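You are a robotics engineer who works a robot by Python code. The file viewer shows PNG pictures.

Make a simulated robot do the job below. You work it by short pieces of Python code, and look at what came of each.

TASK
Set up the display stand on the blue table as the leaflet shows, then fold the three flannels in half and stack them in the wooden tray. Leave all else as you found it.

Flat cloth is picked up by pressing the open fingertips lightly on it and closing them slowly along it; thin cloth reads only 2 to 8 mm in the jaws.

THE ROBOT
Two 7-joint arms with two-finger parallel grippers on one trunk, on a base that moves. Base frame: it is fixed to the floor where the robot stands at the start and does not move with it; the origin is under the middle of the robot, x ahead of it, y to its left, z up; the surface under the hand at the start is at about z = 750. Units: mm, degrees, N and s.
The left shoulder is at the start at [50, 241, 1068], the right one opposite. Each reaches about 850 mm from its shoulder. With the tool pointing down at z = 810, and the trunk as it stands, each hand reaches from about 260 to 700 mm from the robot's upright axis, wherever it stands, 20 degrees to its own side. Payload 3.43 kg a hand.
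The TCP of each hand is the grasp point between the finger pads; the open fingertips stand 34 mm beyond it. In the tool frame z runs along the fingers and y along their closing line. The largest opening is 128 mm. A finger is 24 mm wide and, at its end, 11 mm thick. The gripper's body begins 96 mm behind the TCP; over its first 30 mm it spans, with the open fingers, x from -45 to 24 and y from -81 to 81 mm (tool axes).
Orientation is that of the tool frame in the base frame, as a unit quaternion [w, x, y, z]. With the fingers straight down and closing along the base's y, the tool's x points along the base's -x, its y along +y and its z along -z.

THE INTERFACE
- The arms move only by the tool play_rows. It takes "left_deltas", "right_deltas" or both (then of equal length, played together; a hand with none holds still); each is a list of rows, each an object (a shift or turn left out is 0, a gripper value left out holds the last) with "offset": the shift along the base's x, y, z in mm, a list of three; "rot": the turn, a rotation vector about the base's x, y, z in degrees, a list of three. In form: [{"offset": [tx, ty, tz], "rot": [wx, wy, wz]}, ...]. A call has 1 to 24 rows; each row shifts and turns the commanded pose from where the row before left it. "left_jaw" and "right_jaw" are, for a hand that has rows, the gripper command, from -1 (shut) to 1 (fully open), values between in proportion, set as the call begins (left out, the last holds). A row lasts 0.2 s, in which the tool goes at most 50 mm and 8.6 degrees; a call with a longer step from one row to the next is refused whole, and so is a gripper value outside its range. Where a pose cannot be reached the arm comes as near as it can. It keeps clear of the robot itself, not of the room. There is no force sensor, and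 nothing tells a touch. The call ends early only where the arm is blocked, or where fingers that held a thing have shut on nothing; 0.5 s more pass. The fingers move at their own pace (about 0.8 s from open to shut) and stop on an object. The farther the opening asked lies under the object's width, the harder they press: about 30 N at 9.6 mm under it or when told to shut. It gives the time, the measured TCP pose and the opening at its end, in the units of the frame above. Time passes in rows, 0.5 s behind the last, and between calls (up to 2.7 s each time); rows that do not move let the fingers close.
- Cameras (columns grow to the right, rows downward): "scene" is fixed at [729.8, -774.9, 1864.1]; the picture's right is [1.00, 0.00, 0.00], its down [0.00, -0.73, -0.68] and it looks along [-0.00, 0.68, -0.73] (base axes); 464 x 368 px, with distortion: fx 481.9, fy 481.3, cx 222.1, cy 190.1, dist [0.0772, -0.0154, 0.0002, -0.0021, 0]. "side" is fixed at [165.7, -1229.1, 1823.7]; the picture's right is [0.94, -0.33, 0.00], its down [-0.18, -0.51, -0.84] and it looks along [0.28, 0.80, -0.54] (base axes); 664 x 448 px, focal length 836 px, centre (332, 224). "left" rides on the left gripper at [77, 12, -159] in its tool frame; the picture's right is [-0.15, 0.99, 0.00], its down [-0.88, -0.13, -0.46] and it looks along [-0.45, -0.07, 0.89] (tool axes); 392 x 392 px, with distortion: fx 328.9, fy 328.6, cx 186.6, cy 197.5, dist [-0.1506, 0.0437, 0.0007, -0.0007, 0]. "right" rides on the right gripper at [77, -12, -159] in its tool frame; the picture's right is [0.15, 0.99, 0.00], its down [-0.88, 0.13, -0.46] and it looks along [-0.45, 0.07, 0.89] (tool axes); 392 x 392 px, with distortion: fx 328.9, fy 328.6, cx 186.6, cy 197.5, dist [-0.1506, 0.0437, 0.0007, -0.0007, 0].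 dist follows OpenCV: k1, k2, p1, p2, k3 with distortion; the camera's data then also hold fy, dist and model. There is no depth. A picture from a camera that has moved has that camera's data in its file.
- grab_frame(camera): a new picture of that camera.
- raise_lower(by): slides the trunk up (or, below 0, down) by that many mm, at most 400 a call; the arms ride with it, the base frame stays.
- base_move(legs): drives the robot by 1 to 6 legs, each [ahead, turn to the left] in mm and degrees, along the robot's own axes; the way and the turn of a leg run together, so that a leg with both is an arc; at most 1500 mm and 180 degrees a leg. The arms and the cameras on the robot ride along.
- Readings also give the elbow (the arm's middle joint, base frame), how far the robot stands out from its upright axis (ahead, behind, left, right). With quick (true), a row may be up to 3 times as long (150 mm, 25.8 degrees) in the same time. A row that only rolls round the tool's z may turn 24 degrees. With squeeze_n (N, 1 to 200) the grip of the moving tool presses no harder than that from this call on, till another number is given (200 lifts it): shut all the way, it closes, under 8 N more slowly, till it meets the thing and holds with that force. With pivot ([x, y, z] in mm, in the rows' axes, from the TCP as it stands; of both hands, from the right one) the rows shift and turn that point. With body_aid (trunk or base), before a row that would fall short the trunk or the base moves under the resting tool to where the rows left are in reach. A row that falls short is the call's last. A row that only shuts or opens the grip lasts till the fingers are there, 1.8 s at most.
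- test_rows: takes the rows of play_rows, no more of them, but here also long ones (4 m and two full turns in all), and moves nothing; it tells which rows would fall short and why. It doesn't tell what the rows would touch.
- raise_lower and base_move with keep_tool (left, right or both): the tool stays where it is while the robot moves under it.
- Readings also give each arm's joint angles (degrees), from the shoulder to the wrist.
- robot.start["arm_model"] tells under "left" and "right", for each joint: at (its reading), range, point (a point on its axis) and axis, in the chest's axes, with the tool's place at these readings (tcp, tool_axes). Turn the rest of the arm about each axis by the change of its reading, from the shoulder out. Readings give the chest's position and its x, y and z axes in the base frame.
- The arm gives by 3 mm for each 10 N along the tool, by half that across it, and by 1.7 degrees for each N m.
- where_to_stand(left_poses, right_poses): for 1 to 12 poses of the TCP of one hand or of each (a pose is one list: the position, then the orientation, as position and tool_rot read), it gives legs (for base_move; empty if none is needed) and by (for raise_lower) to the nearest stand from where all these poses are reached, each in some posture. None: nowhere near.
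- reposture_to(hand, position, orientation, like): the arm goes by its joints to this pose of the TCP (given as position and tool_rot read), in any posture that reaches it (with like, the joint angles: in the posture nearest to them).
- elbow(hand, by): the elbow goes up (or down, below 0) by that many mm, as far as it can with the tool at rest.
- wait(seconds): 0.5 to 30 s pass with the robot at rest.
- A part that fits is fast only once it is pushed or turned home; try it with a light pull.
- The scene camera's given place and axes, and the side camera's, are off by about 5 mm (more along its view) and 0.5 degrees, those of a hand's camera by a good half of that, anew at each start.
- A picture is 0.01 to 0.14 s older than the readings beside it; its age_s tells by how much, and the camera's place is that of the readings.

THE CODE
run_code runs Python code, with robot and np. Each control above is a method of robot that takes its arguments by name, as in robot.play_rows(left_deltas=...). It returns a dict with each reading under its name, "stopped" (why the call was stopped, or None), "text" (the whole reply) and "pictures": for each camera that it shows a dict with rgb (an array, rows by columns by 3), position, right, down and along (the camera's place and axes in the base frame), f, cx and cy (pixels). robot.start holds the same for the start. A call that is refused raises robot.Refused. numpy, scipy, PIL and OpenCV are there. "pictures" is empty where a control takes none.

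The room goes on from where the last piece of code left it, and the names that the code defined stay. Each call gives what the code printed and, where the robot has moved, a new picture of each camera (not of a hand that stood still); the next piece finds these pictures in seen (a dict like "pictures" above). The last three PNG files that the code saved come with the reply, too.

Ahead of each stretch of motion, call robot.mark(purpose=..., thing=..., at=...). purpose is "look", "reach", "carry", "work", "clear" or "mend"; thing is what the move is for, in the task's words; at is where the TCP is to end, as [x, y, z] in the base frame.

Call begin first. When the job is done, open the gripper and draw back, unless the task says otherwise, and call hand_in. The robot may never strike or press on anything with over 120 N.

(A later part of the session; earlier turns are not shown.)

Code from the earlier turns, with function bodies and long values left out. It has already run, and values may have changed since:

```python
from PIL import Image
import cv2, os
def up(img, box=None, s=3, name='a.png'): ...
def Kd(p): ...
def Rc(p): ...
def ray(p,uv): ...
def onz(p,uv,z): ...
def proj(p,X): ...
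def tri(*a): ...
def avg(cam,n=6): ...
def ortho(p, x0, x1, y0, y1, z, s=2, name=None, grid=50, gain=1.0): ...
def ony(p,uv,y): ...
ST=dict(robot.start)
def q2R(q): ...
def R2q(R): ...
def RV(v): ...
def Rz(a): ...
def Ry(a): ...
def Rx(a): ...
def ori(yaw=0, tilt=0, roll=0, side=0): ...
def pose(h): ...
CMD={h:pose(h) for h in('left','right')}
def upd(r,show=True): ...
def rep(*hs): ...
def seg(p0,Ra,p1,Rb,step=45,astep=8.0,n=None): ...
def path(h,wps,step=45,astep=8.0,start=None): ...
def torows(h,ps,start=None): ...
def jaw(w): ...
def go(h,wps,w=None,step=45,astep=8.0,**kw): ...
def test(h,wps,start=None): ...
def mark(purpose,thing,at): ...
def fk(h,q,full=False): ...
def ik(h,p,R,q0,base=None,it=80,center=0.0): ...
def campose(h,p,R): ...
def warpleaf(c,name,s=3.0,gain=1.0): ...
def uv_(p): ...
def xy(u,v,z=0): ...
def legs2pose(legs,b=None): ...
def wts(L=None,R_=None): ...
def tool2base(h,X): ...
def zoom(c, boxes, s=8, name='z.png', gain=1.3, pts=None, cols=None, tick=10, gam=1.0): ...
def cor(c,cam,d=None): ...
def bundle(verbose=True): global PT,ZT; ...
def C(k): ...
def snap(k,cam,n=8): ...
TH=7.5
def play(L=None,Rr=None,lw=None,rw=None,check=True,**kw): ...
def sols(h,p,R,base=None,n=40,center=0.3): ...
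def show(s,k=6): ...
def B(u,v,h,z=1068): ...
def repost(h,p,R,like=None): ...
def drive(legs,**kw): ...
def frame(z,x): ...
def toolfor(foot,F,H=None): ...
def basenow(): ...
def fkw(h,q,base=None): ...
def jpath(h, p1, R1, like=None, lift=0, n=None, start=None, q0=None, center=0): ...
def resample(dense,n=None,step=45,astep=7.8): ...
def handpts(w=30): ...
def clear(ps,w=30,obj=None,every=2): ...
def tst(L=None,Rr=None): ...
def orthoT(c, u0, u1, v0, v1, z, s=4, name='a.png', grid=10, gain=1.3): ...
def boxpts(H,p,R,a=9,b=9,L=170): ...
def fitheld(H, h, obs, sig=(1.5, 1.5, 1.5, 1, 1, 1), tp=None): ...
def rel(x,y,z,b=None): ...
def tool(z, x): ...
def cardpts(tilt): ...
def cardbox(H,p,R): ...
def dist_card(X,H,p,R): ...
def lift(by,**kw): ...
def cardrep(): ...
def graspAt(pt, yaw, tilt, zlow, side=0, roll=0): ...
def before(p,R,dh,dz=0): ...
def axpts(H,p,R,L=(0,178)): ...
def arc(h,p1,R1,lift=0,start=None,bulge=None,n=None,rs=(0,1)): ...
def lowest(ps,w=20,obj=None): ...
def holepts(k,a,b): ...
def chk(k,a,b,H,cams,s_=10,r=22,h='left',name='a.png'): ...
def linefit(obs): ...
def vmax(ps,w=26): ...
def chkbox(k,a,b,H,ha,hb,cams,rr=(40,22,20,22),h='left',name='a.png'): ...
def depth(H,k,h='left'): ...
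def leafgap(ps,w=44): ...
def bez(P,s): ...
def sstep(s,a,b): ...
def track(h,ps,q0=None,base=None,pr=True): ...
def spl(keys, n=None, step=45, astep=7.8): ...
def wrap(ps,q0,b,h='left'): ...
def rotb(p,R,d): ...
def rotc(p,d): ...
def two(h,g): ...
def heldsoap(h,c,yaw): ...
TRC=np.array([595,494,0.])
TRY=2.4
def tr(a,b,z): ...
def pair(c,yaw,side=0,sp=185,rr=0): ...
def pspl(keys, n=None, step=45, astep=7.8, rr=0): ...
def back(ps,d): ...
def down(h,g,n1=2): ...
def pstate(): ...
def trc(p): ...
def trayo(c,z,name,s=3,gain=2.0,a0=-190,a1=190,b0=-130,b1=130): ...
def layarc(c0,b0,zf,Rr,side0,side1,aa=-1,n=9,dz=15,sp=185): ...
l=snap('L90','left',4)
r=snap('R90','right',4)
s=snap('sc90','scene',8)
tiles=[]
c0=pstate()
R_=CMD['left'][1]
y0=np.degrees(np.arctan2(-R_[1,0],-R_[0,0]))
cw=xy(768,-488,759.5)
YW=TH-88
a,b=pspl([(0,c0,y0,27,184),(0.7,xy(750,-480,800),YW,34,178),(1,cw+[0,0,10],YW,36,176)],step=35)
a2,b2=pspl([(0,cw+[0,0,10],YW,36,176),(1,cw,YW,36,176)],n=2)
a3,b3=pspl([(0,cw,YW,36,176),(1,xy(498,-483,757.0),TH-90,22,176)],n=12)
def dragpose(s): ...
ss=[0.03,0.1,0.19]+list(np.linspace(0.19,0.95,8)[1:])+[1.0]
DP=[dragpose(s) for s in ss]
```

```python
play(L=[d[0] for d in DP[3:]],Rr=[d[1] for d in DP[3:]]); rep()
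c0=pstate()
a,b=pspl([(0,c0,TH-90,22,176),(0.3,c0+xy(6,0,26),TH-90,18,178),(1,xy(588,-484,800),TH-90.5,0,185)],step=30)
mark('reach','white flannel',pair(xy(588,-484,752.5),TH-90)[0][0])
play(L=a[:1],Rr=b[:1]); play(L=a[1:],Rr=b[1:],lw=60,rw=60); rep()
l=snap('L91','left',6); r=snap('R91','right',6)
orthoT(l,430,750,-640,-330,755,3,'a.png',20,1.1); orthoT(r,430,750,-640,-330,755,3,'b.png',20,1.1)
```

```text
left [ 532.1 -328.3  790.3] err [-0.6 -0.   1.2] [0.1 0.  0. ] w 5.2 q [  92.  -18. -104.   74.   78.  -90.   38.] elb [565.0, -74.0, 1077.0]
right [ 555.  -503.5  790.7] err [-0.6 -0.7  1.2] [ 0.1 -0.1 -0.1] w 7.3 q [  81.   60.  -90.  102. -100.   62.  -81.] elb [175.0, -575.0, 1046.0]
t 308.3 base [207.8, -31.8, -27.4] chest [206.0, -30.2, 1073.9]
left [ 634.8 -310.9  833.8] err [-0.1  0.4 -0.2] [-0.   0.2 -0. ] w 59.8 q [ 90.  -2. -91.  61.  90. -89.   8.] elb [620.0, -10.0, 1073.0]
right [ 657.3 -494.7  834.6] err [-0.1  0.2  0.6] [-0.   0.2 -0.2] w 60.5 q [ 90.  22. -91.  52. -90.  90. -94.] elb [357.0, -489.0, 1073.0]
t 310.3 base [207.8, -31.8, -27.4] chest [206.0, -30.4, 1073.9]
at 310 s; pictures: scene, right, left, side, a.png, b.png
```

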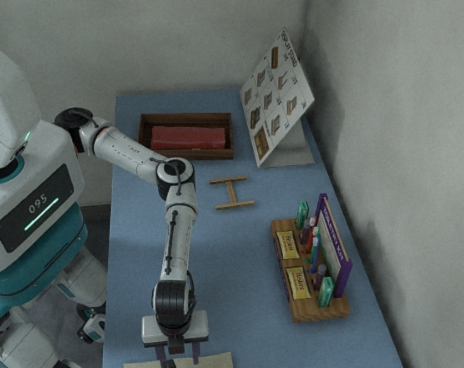

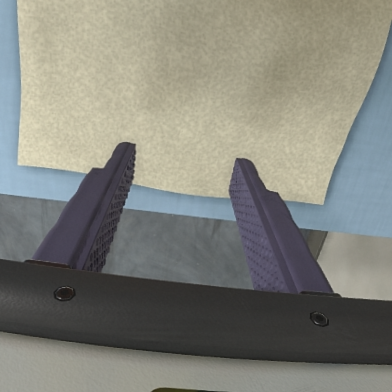

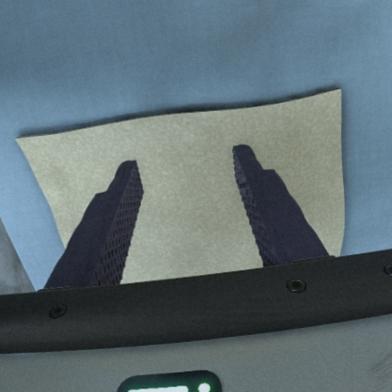

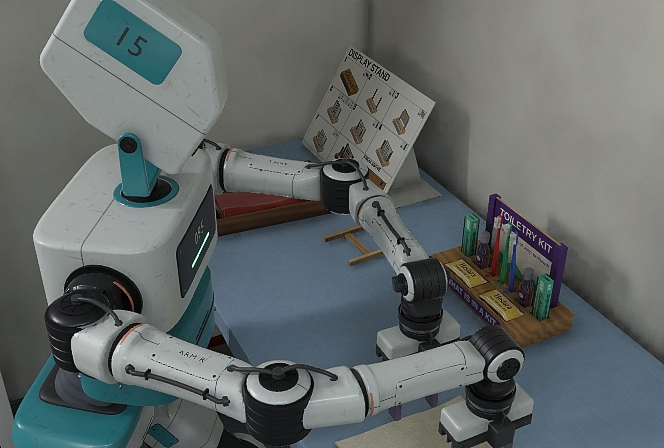

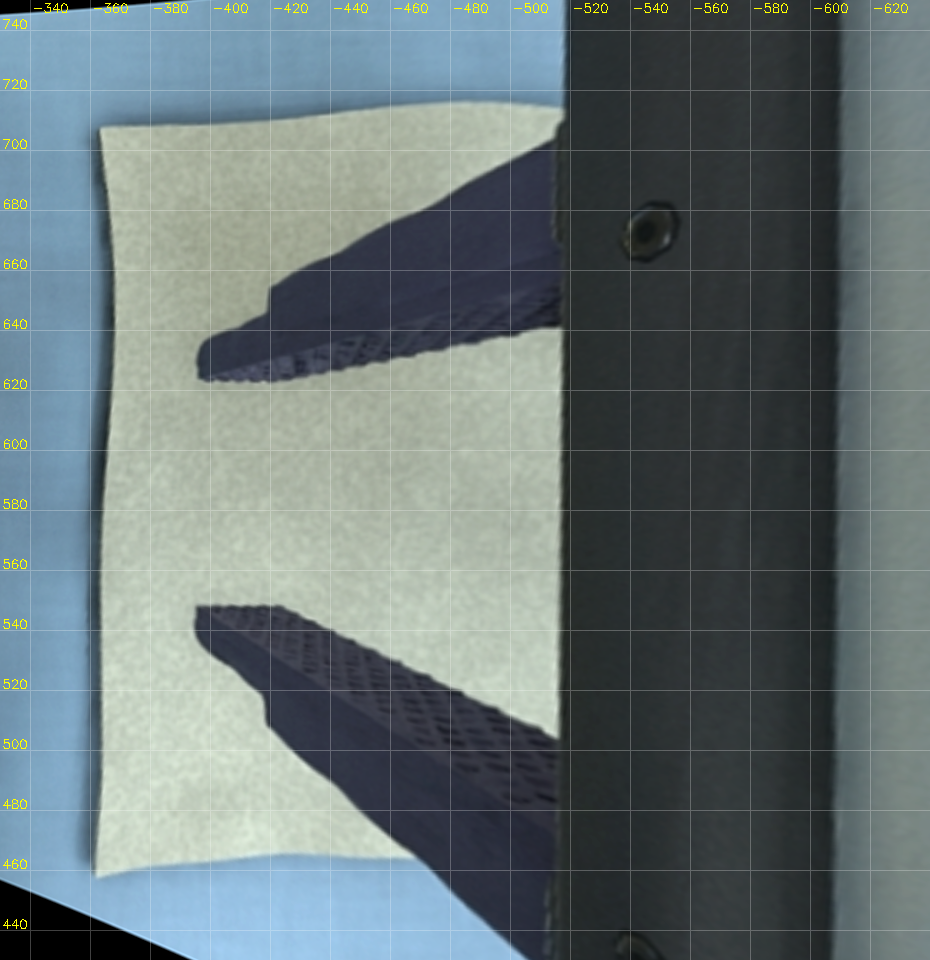

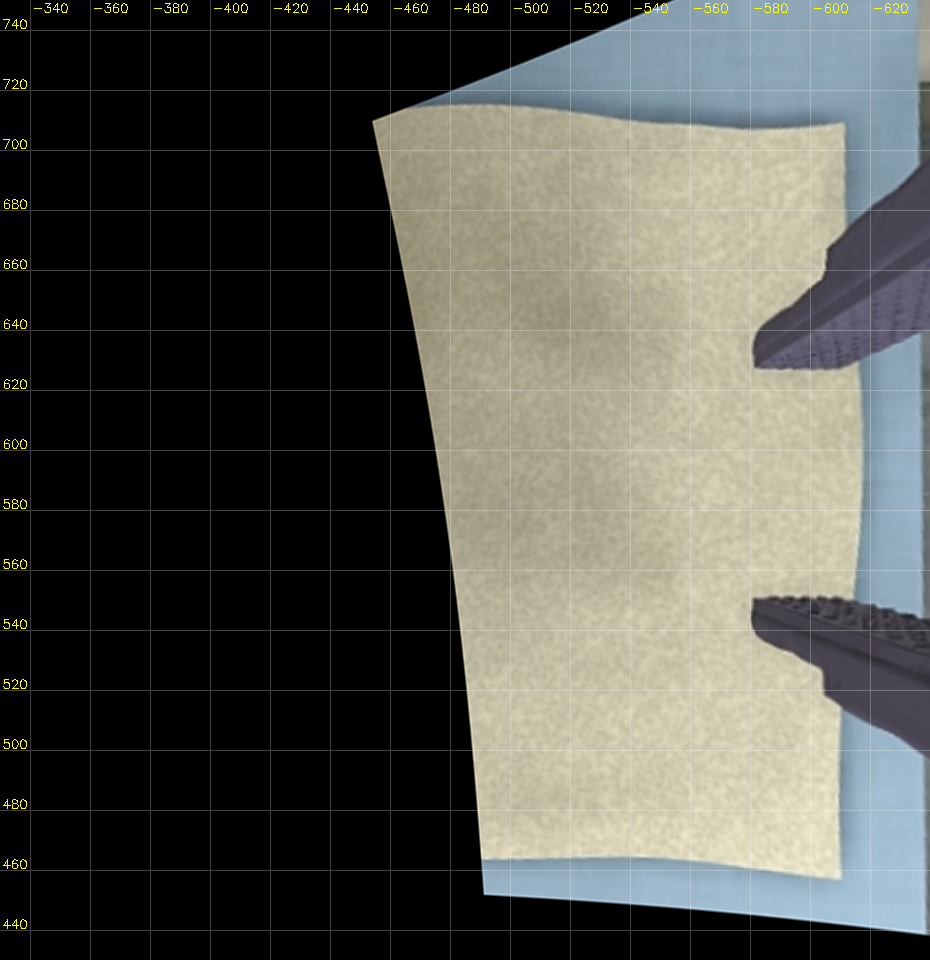

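```python
YR=TH-90.3
Lr,Rr_=pair(xy(590.5,-488.5,752.5),YR)
mark('reach','white flannel',Lr[0])
play(L=down('left',Lr,1),Rr=down('right',Rr_,1),lw=56,rw=56); rep()
e=[pose(h)[0][2]-CMD[h][0][2] for h in ('left','right')]
if min(e)>0.7:
    mark('work','white flannel',CMD['left'][0])
    play(L=[CMD['left']]*8,Rr=[CMD['right']]*8,lw=0,rw=0,squeeze_n=7); rep()
    l=snap('L92','left',4); r=snap('R92','right',4)
    orthoT(l,460,720,-500,-340,755,3,'a.png',20,1.1); orthoT(r,460,720,-640,-480,755,3,'b.png',20,1.1)
```

```text
left [ 637.1 -315.4  788.2] err [-0.5  0.1  1.7] [-0.2 -0.  -0.2] w 56.0 q [ 85.  -4. -93.  58.  87. -86.   6.] elb [615.0, -17.0, 1048.0]
right [ 660.3 -499.2  788.4] err [-0.5 -0.2  1.9] [-0.2 -0.   0.1] w 56.3 q [ 86.  20. -92.  49. -91.  85. -96.] elb [362.0, -484.0, 1051.0]
t 311.4 base [207.8, -31.8, -27.4] chest [205.7, -30.1, 1074.0]
left [ 638.  -315.2  788.3] err [0.4 0.3 1.8] [-0.1 -0.3  0. ] w 5.9 q [ 85.  -4. -93.  58.  87. -85.   7.] elb [615.0, -16.0, 1050.0]
right [ 660.8 -498.9  789. ] err [-0.   0.1  2.5] [ 0.1 -0.4  0.2] w 12.2 q [ 85.  21. -91.  49. -91.  84. -96.] elb [360.0, -485.0, 1052.0]
t 316.7 base [207.8, -31.8, -27.4] chest [205.7, -30.0, 1075.6]
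at 317 s; pictures: scene, right, left, side, a.png, b.png
```

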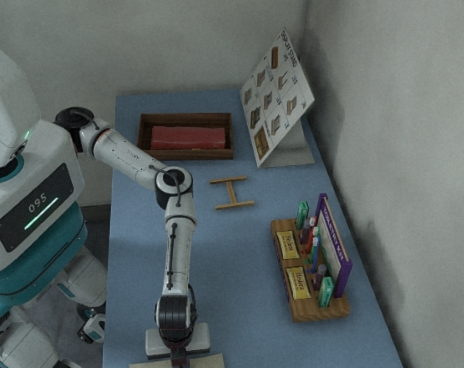

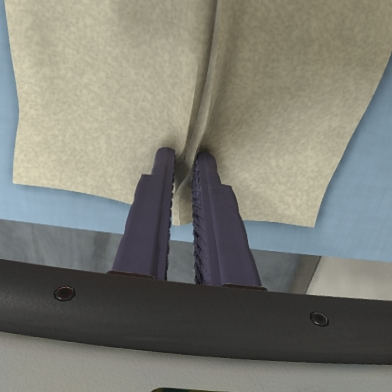

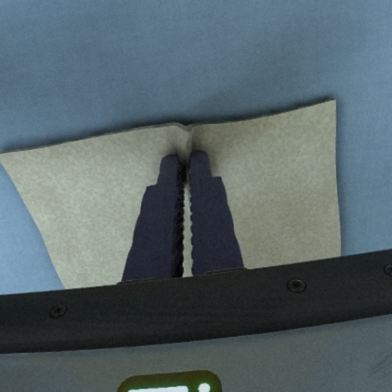

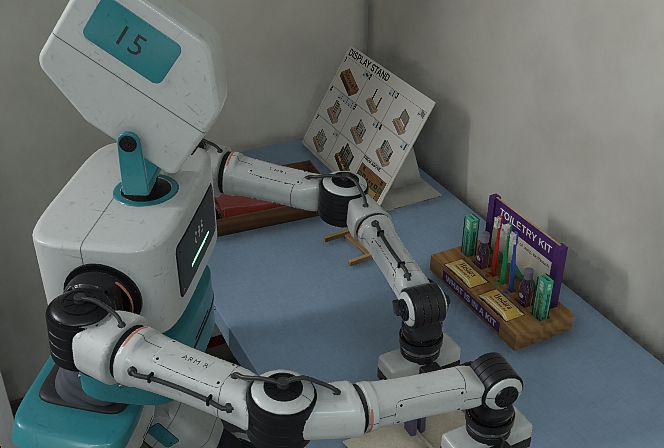

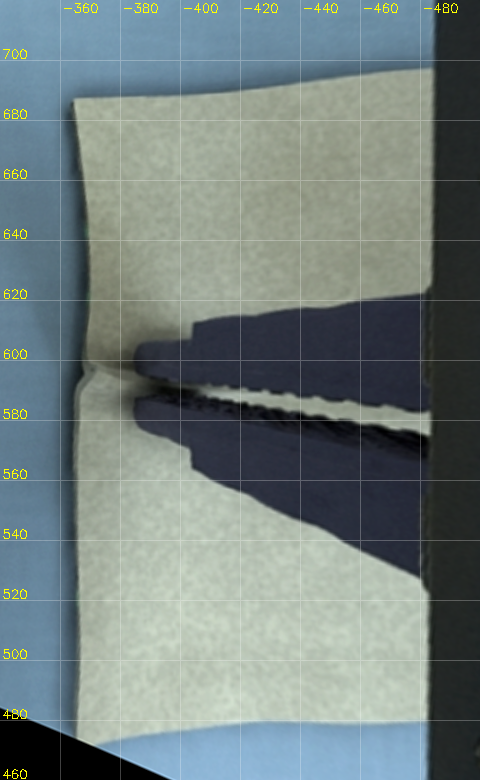

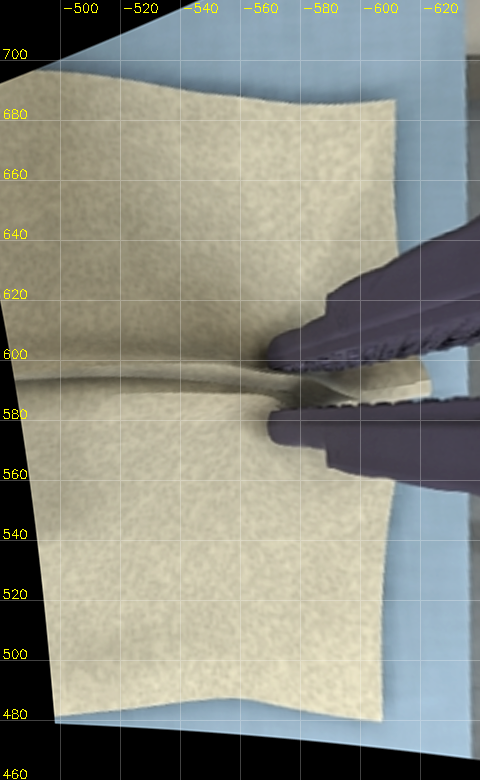

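```python
cb=np.array([ST['chest position'][0],ST['chest position'][1],0.]); D=80.3
c0=pstate(); cm=cb+Rz(-D)@(tr(-15,-165,936)-cb); print(uv_(cm),TRY-D-TH)
a,b=pspl([(0,c0,YR,0,185),(0.1,c0+[0,0,6],YR,0,185),(0.4,c0+[0,0,65],YR,2,185),(0.72,c0*0.6+cm*0.4+[0,0,65],YR+3,14,186),(1,cm,TRY-D,28,187)],step=30)
a=[(CMD['left'][0]+[0,0,1.5],CMD['left'][1])]+a; b=[(CMD['right'][0]+[0,0,1.5],CMD['right'][1])]+b
mark('work','white flannel',a[-1][0])
play(L=a,Rr=b,lw=0,rw=0,squeeze_n=15); rep()
```

```text
[ 572.91106568 -423.77156432] -85.39999999999999
left [ 588.6 -257.4  965.5] err [ 0.5 -0.1 -0.5] [ 0.1  0.1 -0.3] w 4.5 q [ 114.   -4.  -96.   88.   93. -101.   37.] elb [593.0, -4.0, 1199.0]
right [ 626.7 -439.8  966.1] err [-0.6  0.3  0.1] [0.1 0.  0.1] w 5.9 q [ 97.  47. -81.  96. -89.  76. -79.] elb [242.0, -559.0, 1103.0]
t 318.8 base [207.8, -31.8, -27.4] chest [206.5, -30.6, 1073.8]
at 319 s; pictures: scene, right, left, side
```

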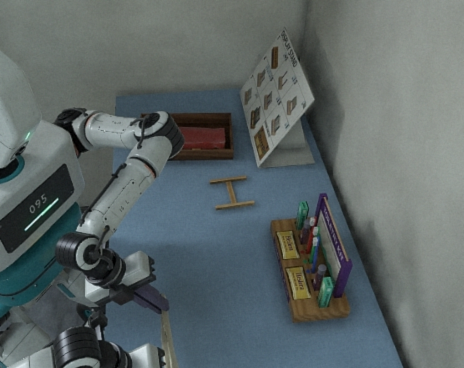

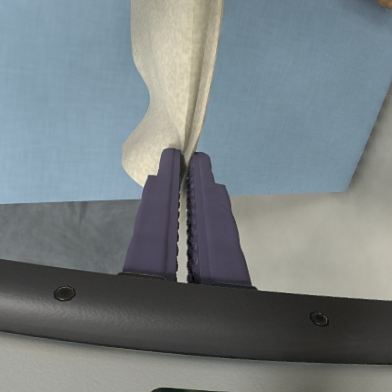

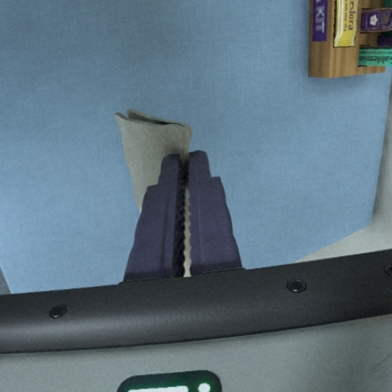

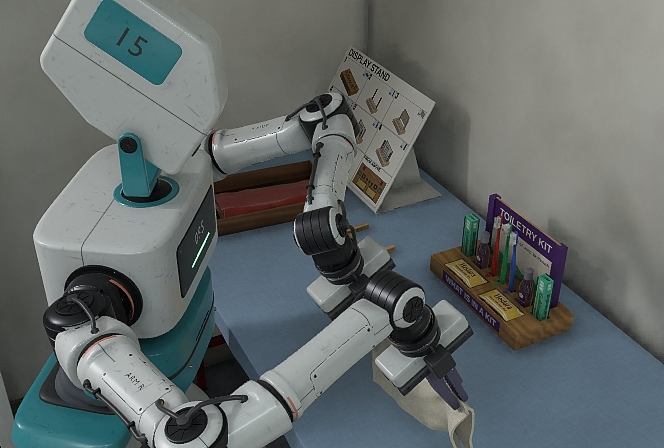

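```python
mark('carry','white flannel',tr(7,-44,790)+[0,0,27])
drive([[0,80.3]]); rep()
c0=pstate(); R_=CMD['left'][1]; y0=np.degrees(np.arctan2(-R_[1,0],-R_[0,0])); print(trc(c0),y0)
l=snap('L93','left',2); r=snap('R93','right',2)
if min(ST['left_gripper_width'],ST['right_gripper_width'])>3:
    a,b=pspl([(0,c0,y0,28,187),(0.45,tr(-3,-55,933),TRY,38,187),(0.82,tr(5,50,908),TRY,47,187),(1,tr(7,68,882),TRY,47,187)],step=30)
    play(L=a,Rr=b); rep()
    snap('L94','left',1); l=snap('L94','left',3); r=snap('R94','right',3); s=snap('sc94','scene',6)
    zoom([l,r],[(20,60,220,260),(20,30,220,230)],4.5,'c.png',1.5); zoom(s,[(135,90,235,150)],10,'a.png',1.6)
```

```text
base [206.8, -30.0, 52.9] uv [201. -57.] rel 45.4 chest [206.1, -30.5, 1073.8] out [590.0, 280.0, 300.0, 520.0]
left [494.6 307.6 966.6] err [0. 0. 0.] [0. 0. 0.] w 4.5 q [ 114.   -4.  -96.   87.   93. -101.   37.] elb [246.0, 355.0, 1200.0]
right [681.  315.  966.3] err [0. 0. 0.] [0. 0. 0.] w 5.9 q [ 97.  46. -81.  96. -89.  76. -79.] elb [733.0, -83.0, 1104.0]
t 323.3 base [206.8, -30.0, 52.9] chest [206.1, -30.5, 1073.8]
[ -14.96401739 -166.13401807  936.50605508] 2.419793322879518
left [506.7 533.8 905. ] err [-0.1  0.3 -0.2] [-0.2  0.1  0. ] w 4.5 q [ 106.    3. -115.   73.   68.  -87.   21.] elb [227.0, 394.0, 1150.0]
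right [692.8 541.3 904.7] err [-0.8 -0.  -0.5] [ 0.  -0.   0.2] w 5.9 q [  84.   14.  -78.   48.  -94.   48. -100.] elb [658.0, 72.0, 1048.0]
t 326.1 base [206.7, -30.0, 52.9] chest [206.0, -30.6, 1074.2]
at 327 s; pictures: scene, right, left, side, c.png, a.png
```

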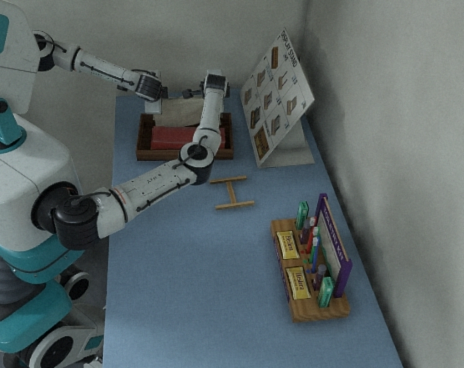

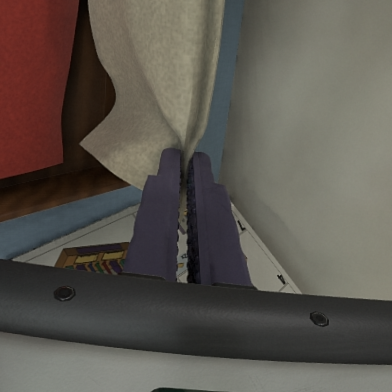

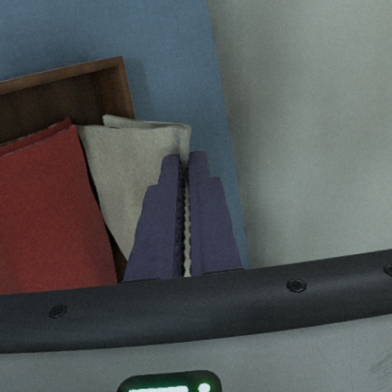

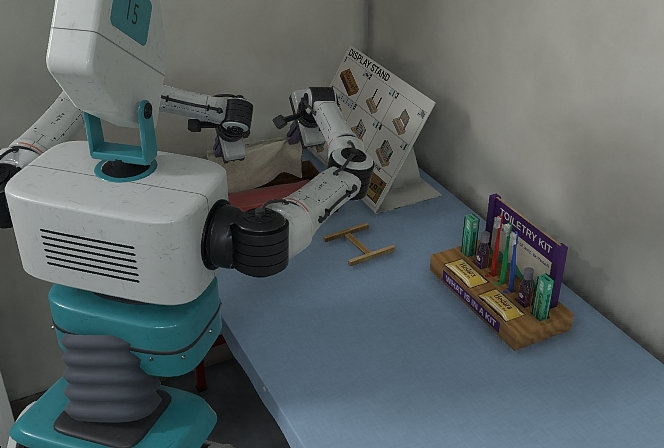

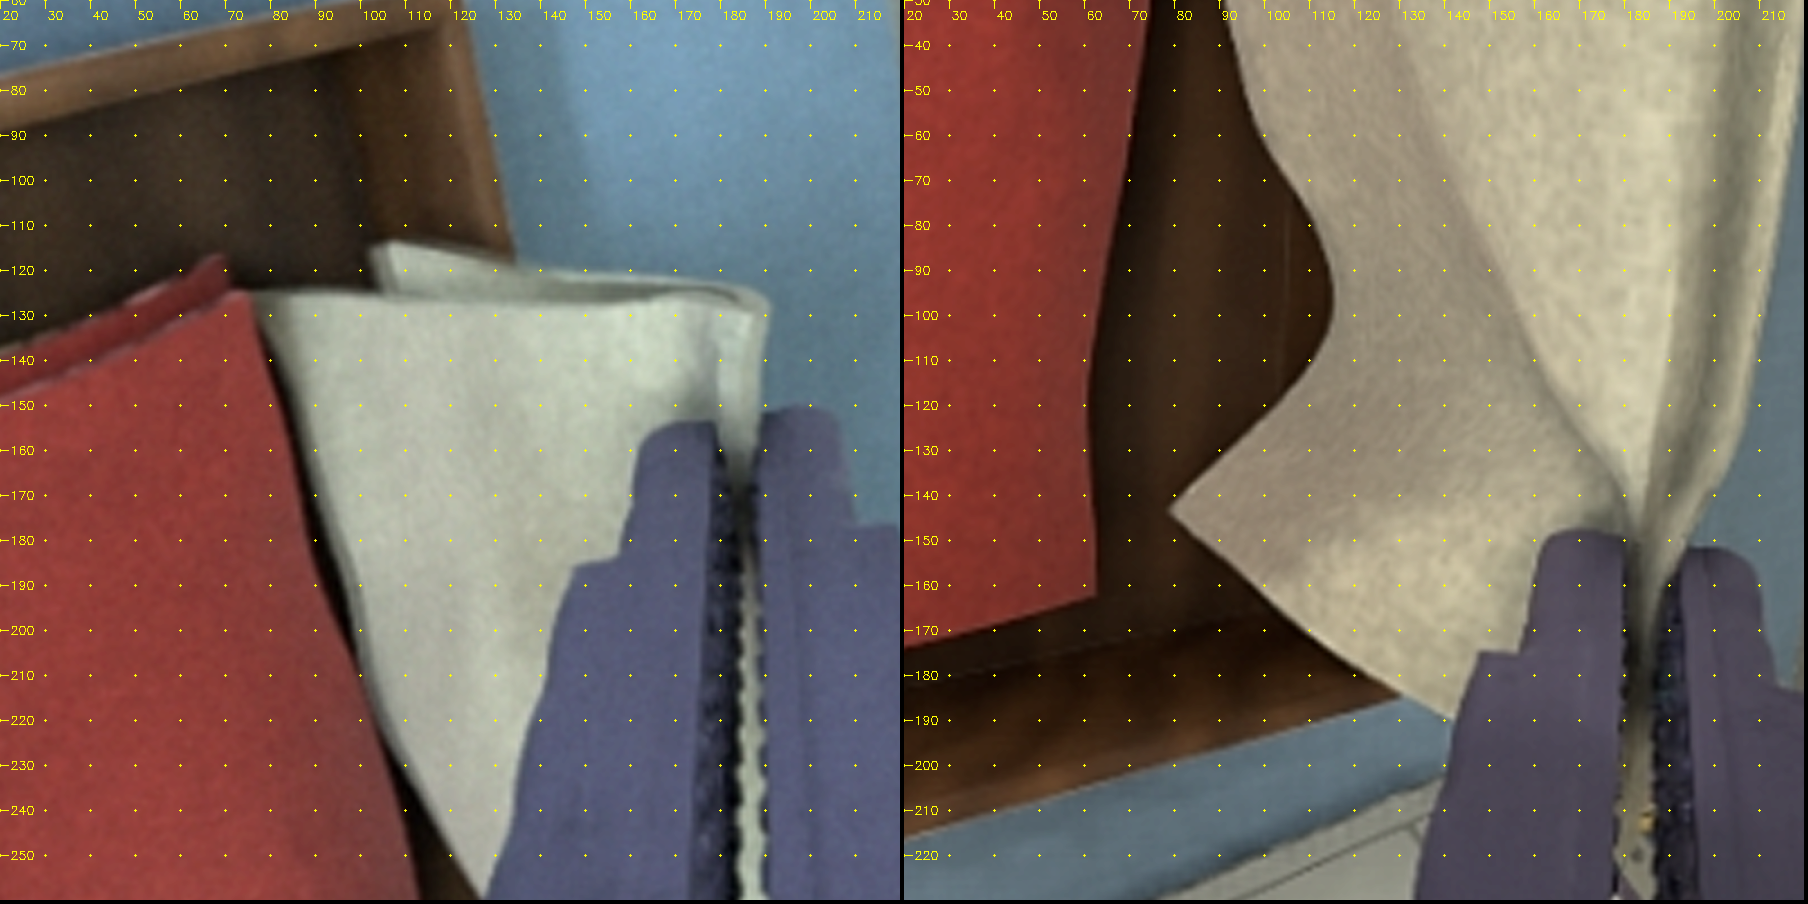

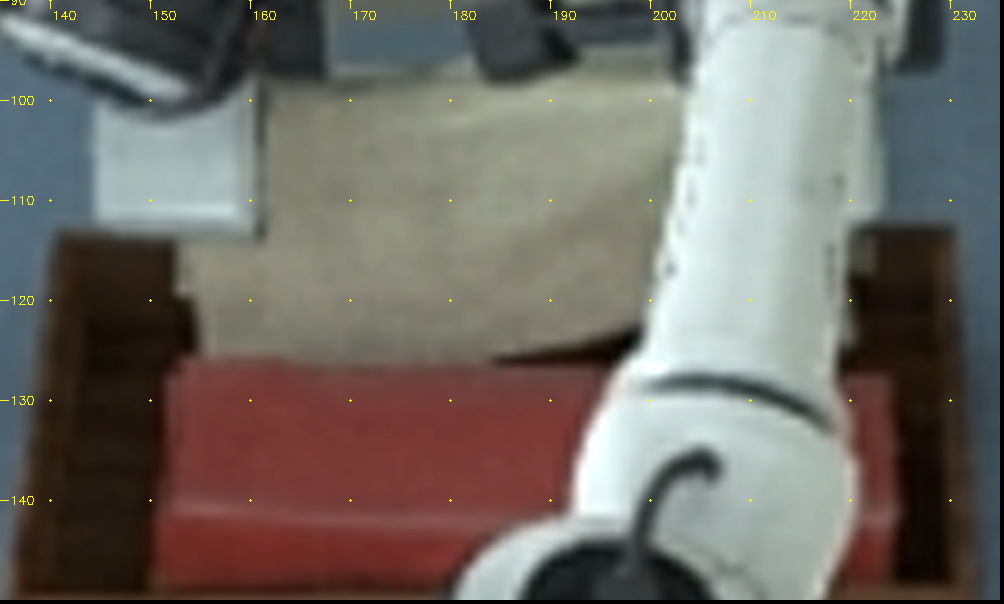

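```python
c0=pstate()
ks=[(0,c0,TRY,47,187),(0.1,tr(7,62,894),TRY,47,187),(0.22,tr(7,44,887),TRY,46,187),(0.45,tr(7,14,868),TRY,43,187),(0.68,tr(7,-14,840),TRY,38,187),(0.86,tr(7,-34,813),TRY,32,187),(1,tr(7,-47,791),TRY,28,187)]
a,b=pspl(ks,n=12)
mark('carry','white flannel',a[-1][0])
play(L=a,Rr=b); rep()
l=snap('L95','left',3); r=snap('R95','right',3)
Image.fromarray(np.clip(cv2.resize(np.hstack([l['rgb'],r['rgb']]),None,fx=2,fy=2,interpolation=cv2.INTER_CUBIC)*1.3,0,255).astype(np.uint8)).save('a.png')
trayo(l,773,'b.png',5,1.5,-150,0,-100,100); trayo(r,773,'c.png',5,1.5,10,160,-100,100)
```

```text
left [511.2 427.2 821.4] err [-0.  -0.3  0.4] [ 0.1 -0.1  0. ] w 4.5 q [  99.    2. -110.   78.   77.  -85.   27.] elb [238.0, 394.0, 1114.0]
right [698.4 434.9 821.6] err [ 0.4 -0.4  0.6] [0.1 0.3 0. ] w 5.9 q [ 83.  25. -85.  64. -96.  61. -91.] elb [693.0, 23.0, 1038.0]
t 330.0 base [206.8, -30.0, 52.9] chest [206.0, -30.6, 1073.6]
at 330 s; pictures: scene, right, left, side, a.png, b.png, c.png
```

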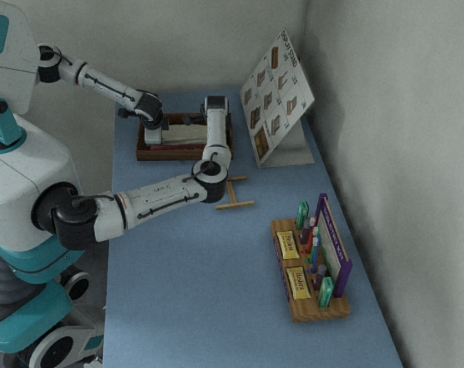

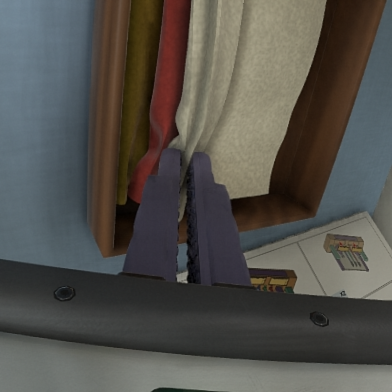

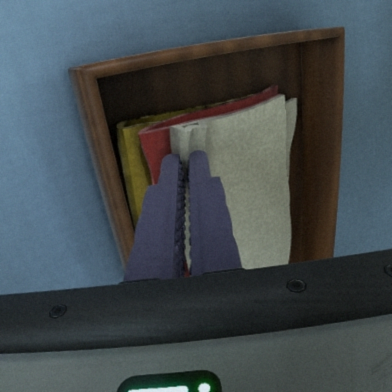

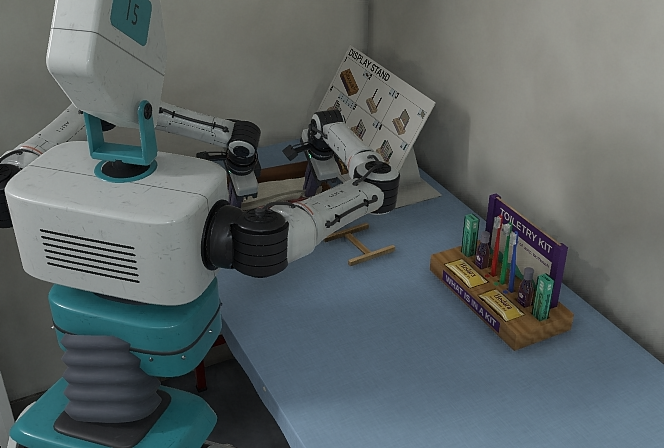

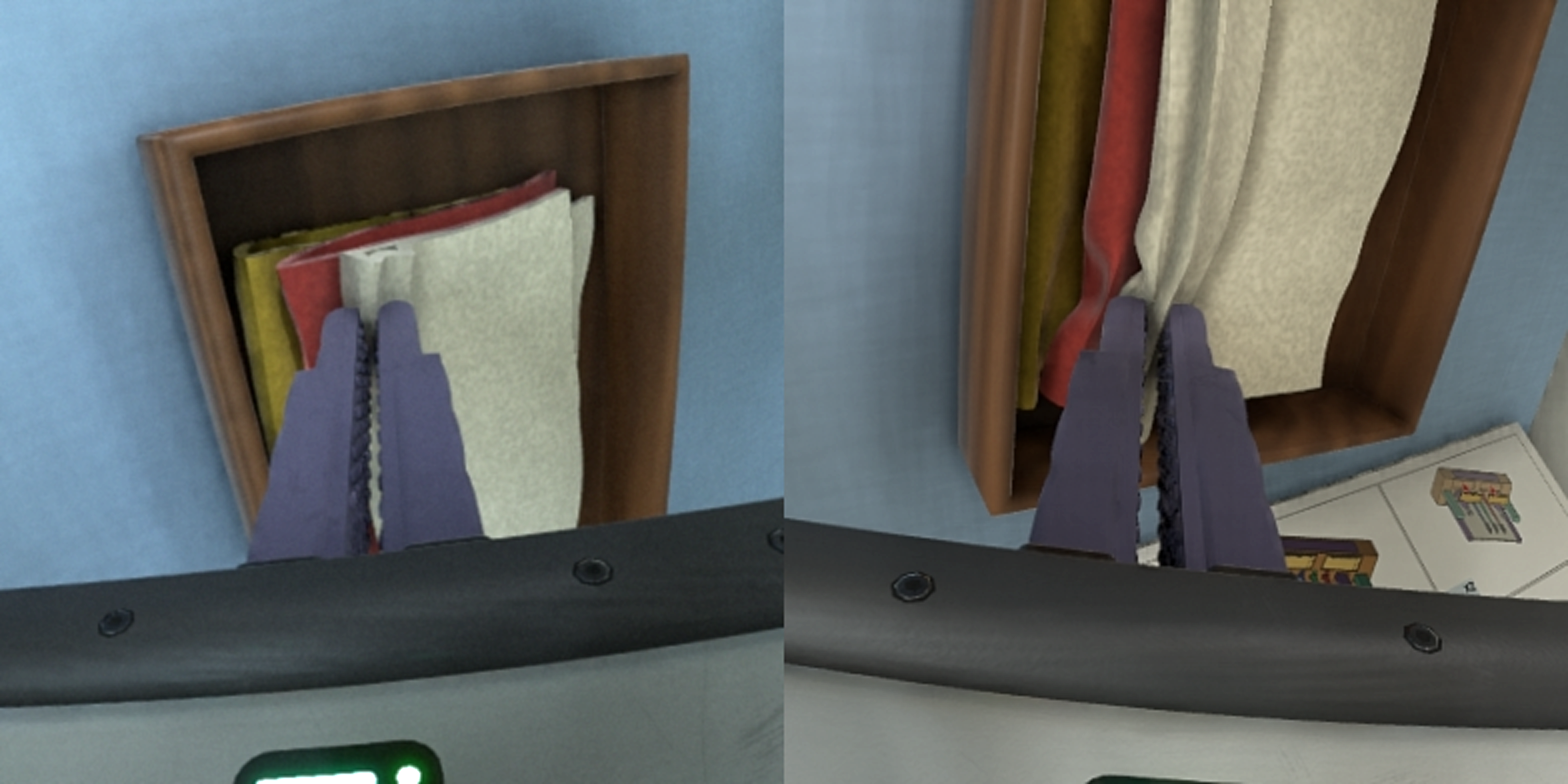

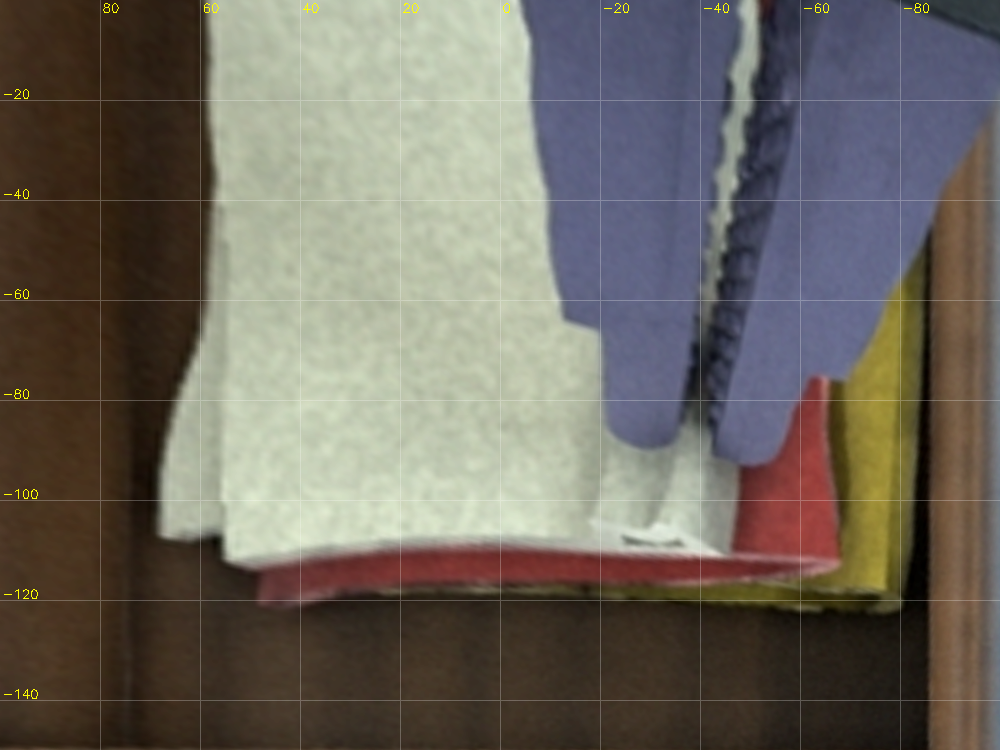

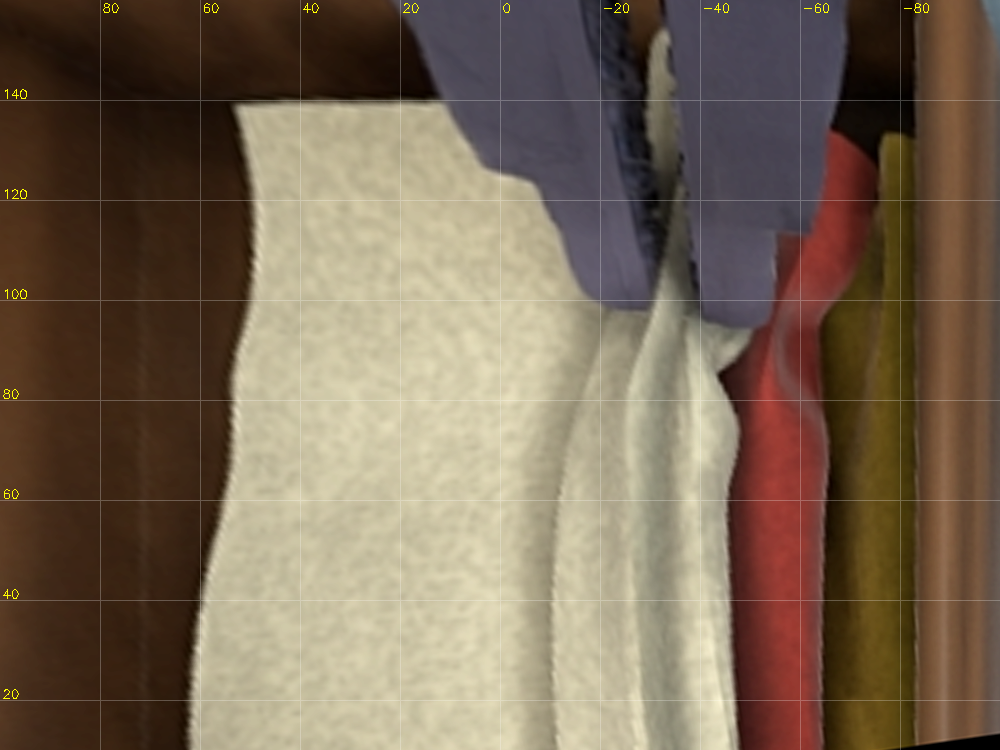

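```python
c0=pstate()
a,b=pspl([(0,c0,TRY,28,187),(1,tr(7,-53,790),TRY,23,187)],n=2)
play(L=a,Rr=b)
c0=pstate()
a,b=pspl([(0,c0,TRY,23,187),(1,c0+tr(0,3,2)-TRC,TRY,22,187)],n=3)
mark('clear','white flannel',CMD['left'][0]+[0,0,70])
play(L=a,Rr=b,lw=34,rw=34); rep()
c0=pstate()
a,b=pspl([(0,c0,TRY,22,187),(0.5,tr(7,-58,812),TRY,22,187),(1,tr(6,-72,835),TRY,21,187)],n=4)
play(L=a,Rr=b); rep()
snap('L96','left',1); l=snap('L96','left',3); r=snap('R96','right',3)
Image.fromarray(np.clip(cv2.resize(np.hstack([l['rgb'],r['rgb']]),None,fx=2,fy=2,interpolation=cv2.INTER_CUBIC)*1.3,0,255).astype(np.uint8)).save('a.png')
trayo(l,775,'b.png',4,1.5,-150,40,-100,100); trayo(r,775,'c.png',4,1.5,-20,160,-100,100)
```

```text
left [511.3 427.7 823. ] err [ 0.1  0.  -0.5] [ 0.1  0.1 -0. ] w 34.6 q [  98.    4. -107.   75.   81.  -84.   22.] elb [229.0, 402.0, 1110.0]
right [698.5 435.7 823.7] err [0.5 0.2 0.2] [-0.1  0.3 -0.1] w 33.9 q [ 85.  20. -86.  56. -94.  68. -94.] elb [677.0, 48.0, 1048.0]
t 332.0 base [206.7, -30.0, 52.9] chest [206.0, -30.4, 1073.6]
left [511.2 405.8 866.9] err [ 0.1 -0.4  0.2] [ 0.1  0.  -0.1] w 34.6 q [ 102.    4. -103.   78.   84.  -89.   23.] elb [228.0, 399.0, 1131.0]
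right [698.4 413.9 866.6] err [ 0.5 -0.2 -0.1] [ 0.1  0.1 -0. ] w 33.9 q [ 89.  24. -85.  64. -93.  72. -90.] elb [692.0, 29.0, 1069.0]
t 333.4 base [206.7, -30.0, 52.9] chest [206.1, -30.4, 1073.6]
at 333 s; pictures: scene, right, left, side, a.png, b.png, c.png
```

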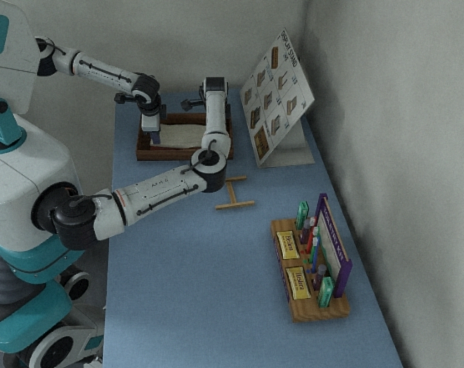

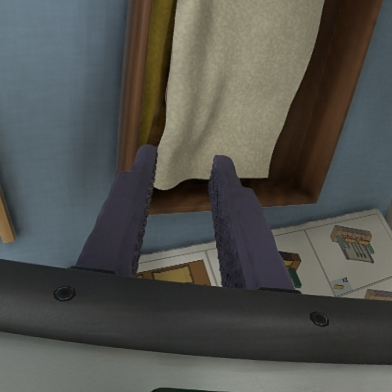

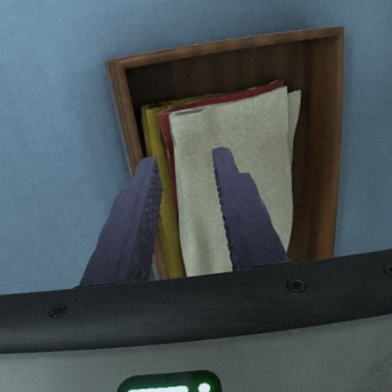

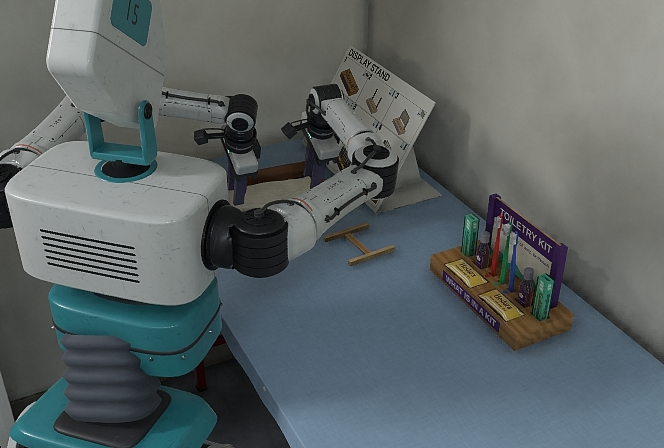

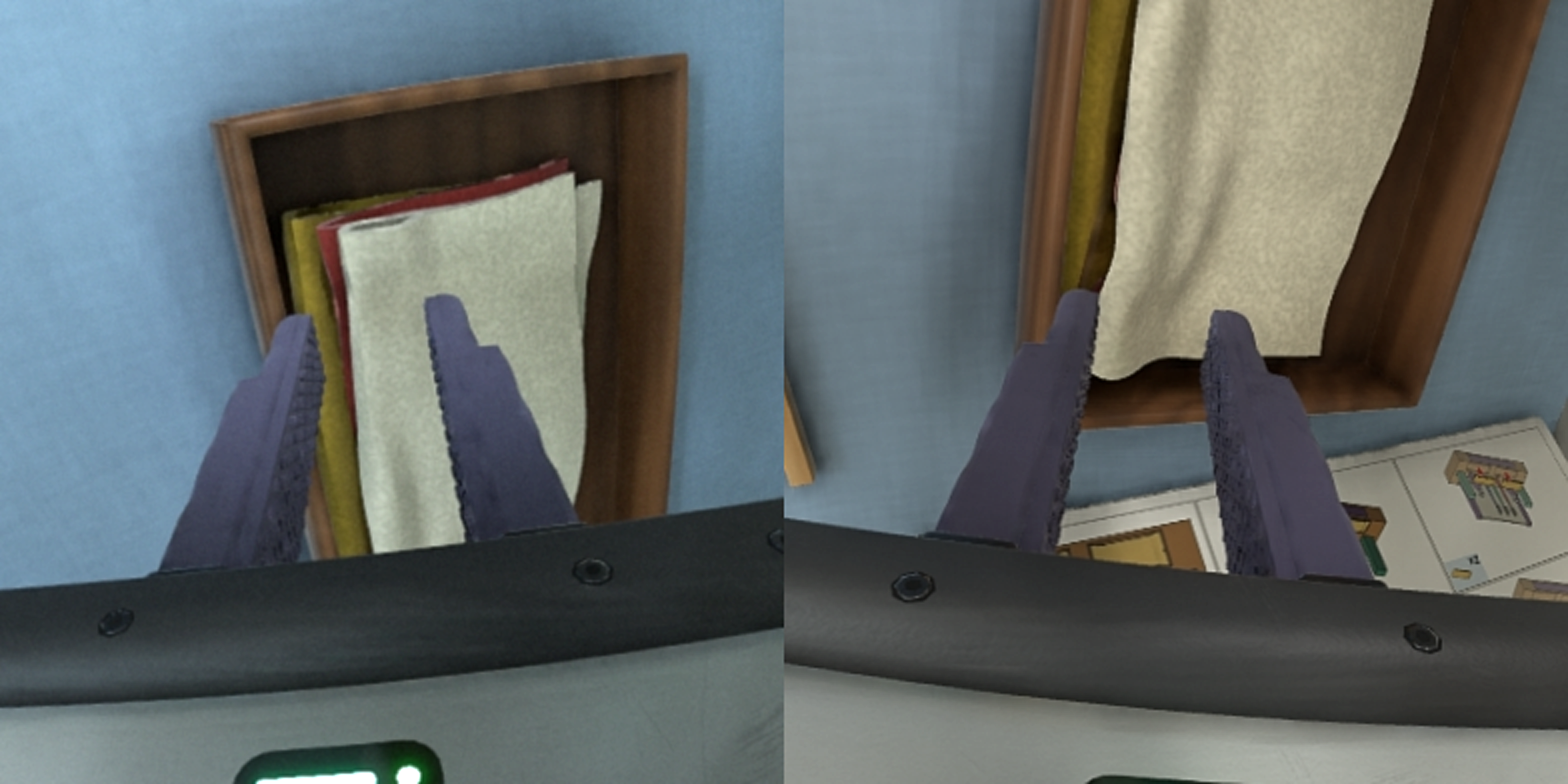

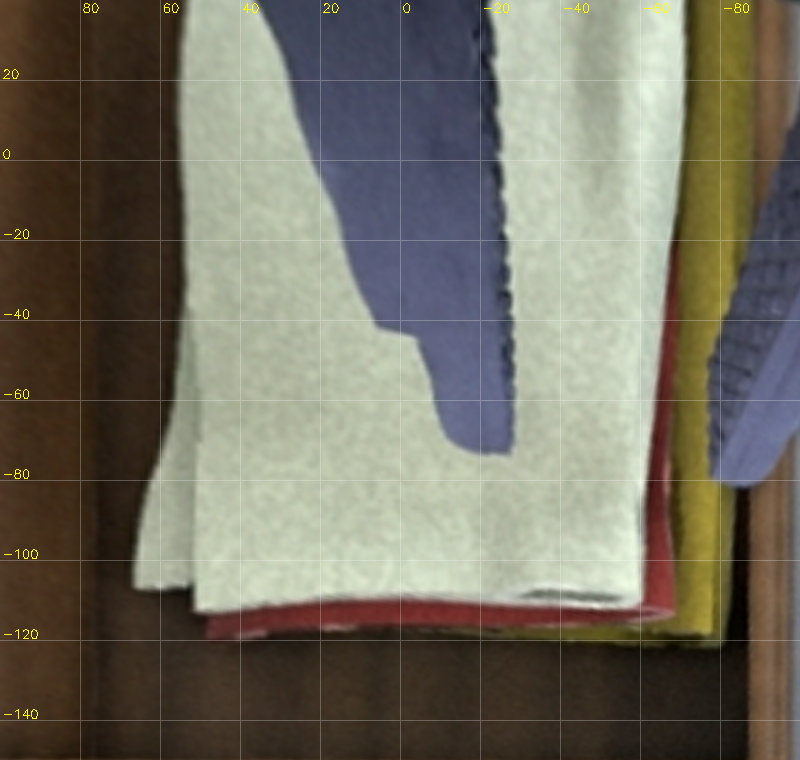

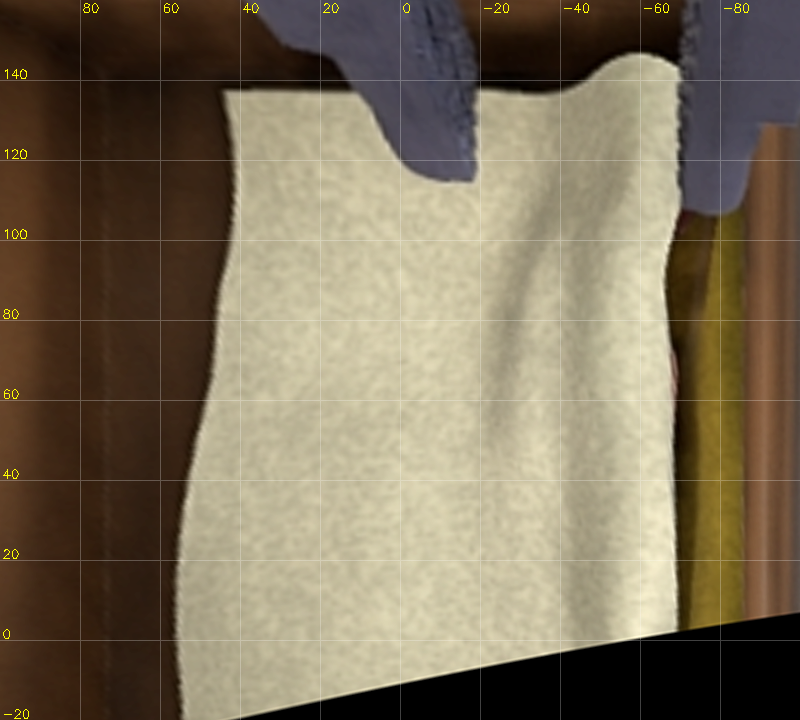

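```python
s=snap('sc96','scene',10); d=snap('sd96','side',10); l=C('L96')
zoom([l,s,d],[(260,70,320,130),(140,110,180,150),(235,160,285,210)],12,'a.png',1.6,cols=3)
print(trc(l['position']))
for z in (762,767,772,777): print(z,trc(onz(l,(300.5,90.5),z)).round(),trc(onz(l,(286.5,86.5),z)).round())
```

```text
[-164.99012758 -131.72819662 1021.70709826]
762 [-103.   77.  762.] [-109.   61.  762.]
767 [-104.   73.  767.] [-110.   57.  767.]
772 [-105.   69.  772.] [-111.   54.  772.]
777 [-106.   65.  777.] [-113.   50.  777.]
at 333 s; pictures: none, as the robot has not moved
```

```python
c0=pstate()
a,b=pspl([(0,c0,TRY,21,187),(0.4,tr(-15,-135,895),TRY-3,17,195),(1,tr(-70,-270,940),TRY-15,10,230)],step=42)
mark('clear','flannels',a[-1][0])
play(L=a,Rr=b,lw=110,rw=110,squeeze_n=200); rep()
s=snap('scF','scene',10); d=snap('sdF','side',10); l=snap('LF','left',4); r=snap('RF','right',4)
zoom([s,d],[(125,100,245,170),(200,140,350,240)],6,'a.png',1.5)
zoom([s,d],[(255,185,365,330),(420,180,590,360)],5,'b.png',1.4)
Image.fromarray(cv2.resize(np.hstack([l['rgb'],r['rgb']]),None,fx=2,fy=2,interpolation=cv2.INTER_CUBIC)).save('c.png')
```

```text
left [422.4 240.4 973.2] err [-0.4 -0.2 -0.3] [ 0.  -0.1  0. ] w 110.2 q [113.  10. -86. 107. 105. -96.  32.] elb [189.0, 401.0, 1195.0]
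right [647.7 190.2 973.8] err [ 0.4 -0.3  0.3] [0.2 0.  0. ] w 109.9 q [104.  53. -82. 111. -81.  96. -55.] elb [735.0, -124.0, 1124.0]
t 335.4 base [206.8, -29.9, 52.9] chest [206.1, -30.4, 1073.8]
at 335 s; pictures: scene, right, left, side, a.png, b.png, c.png
```

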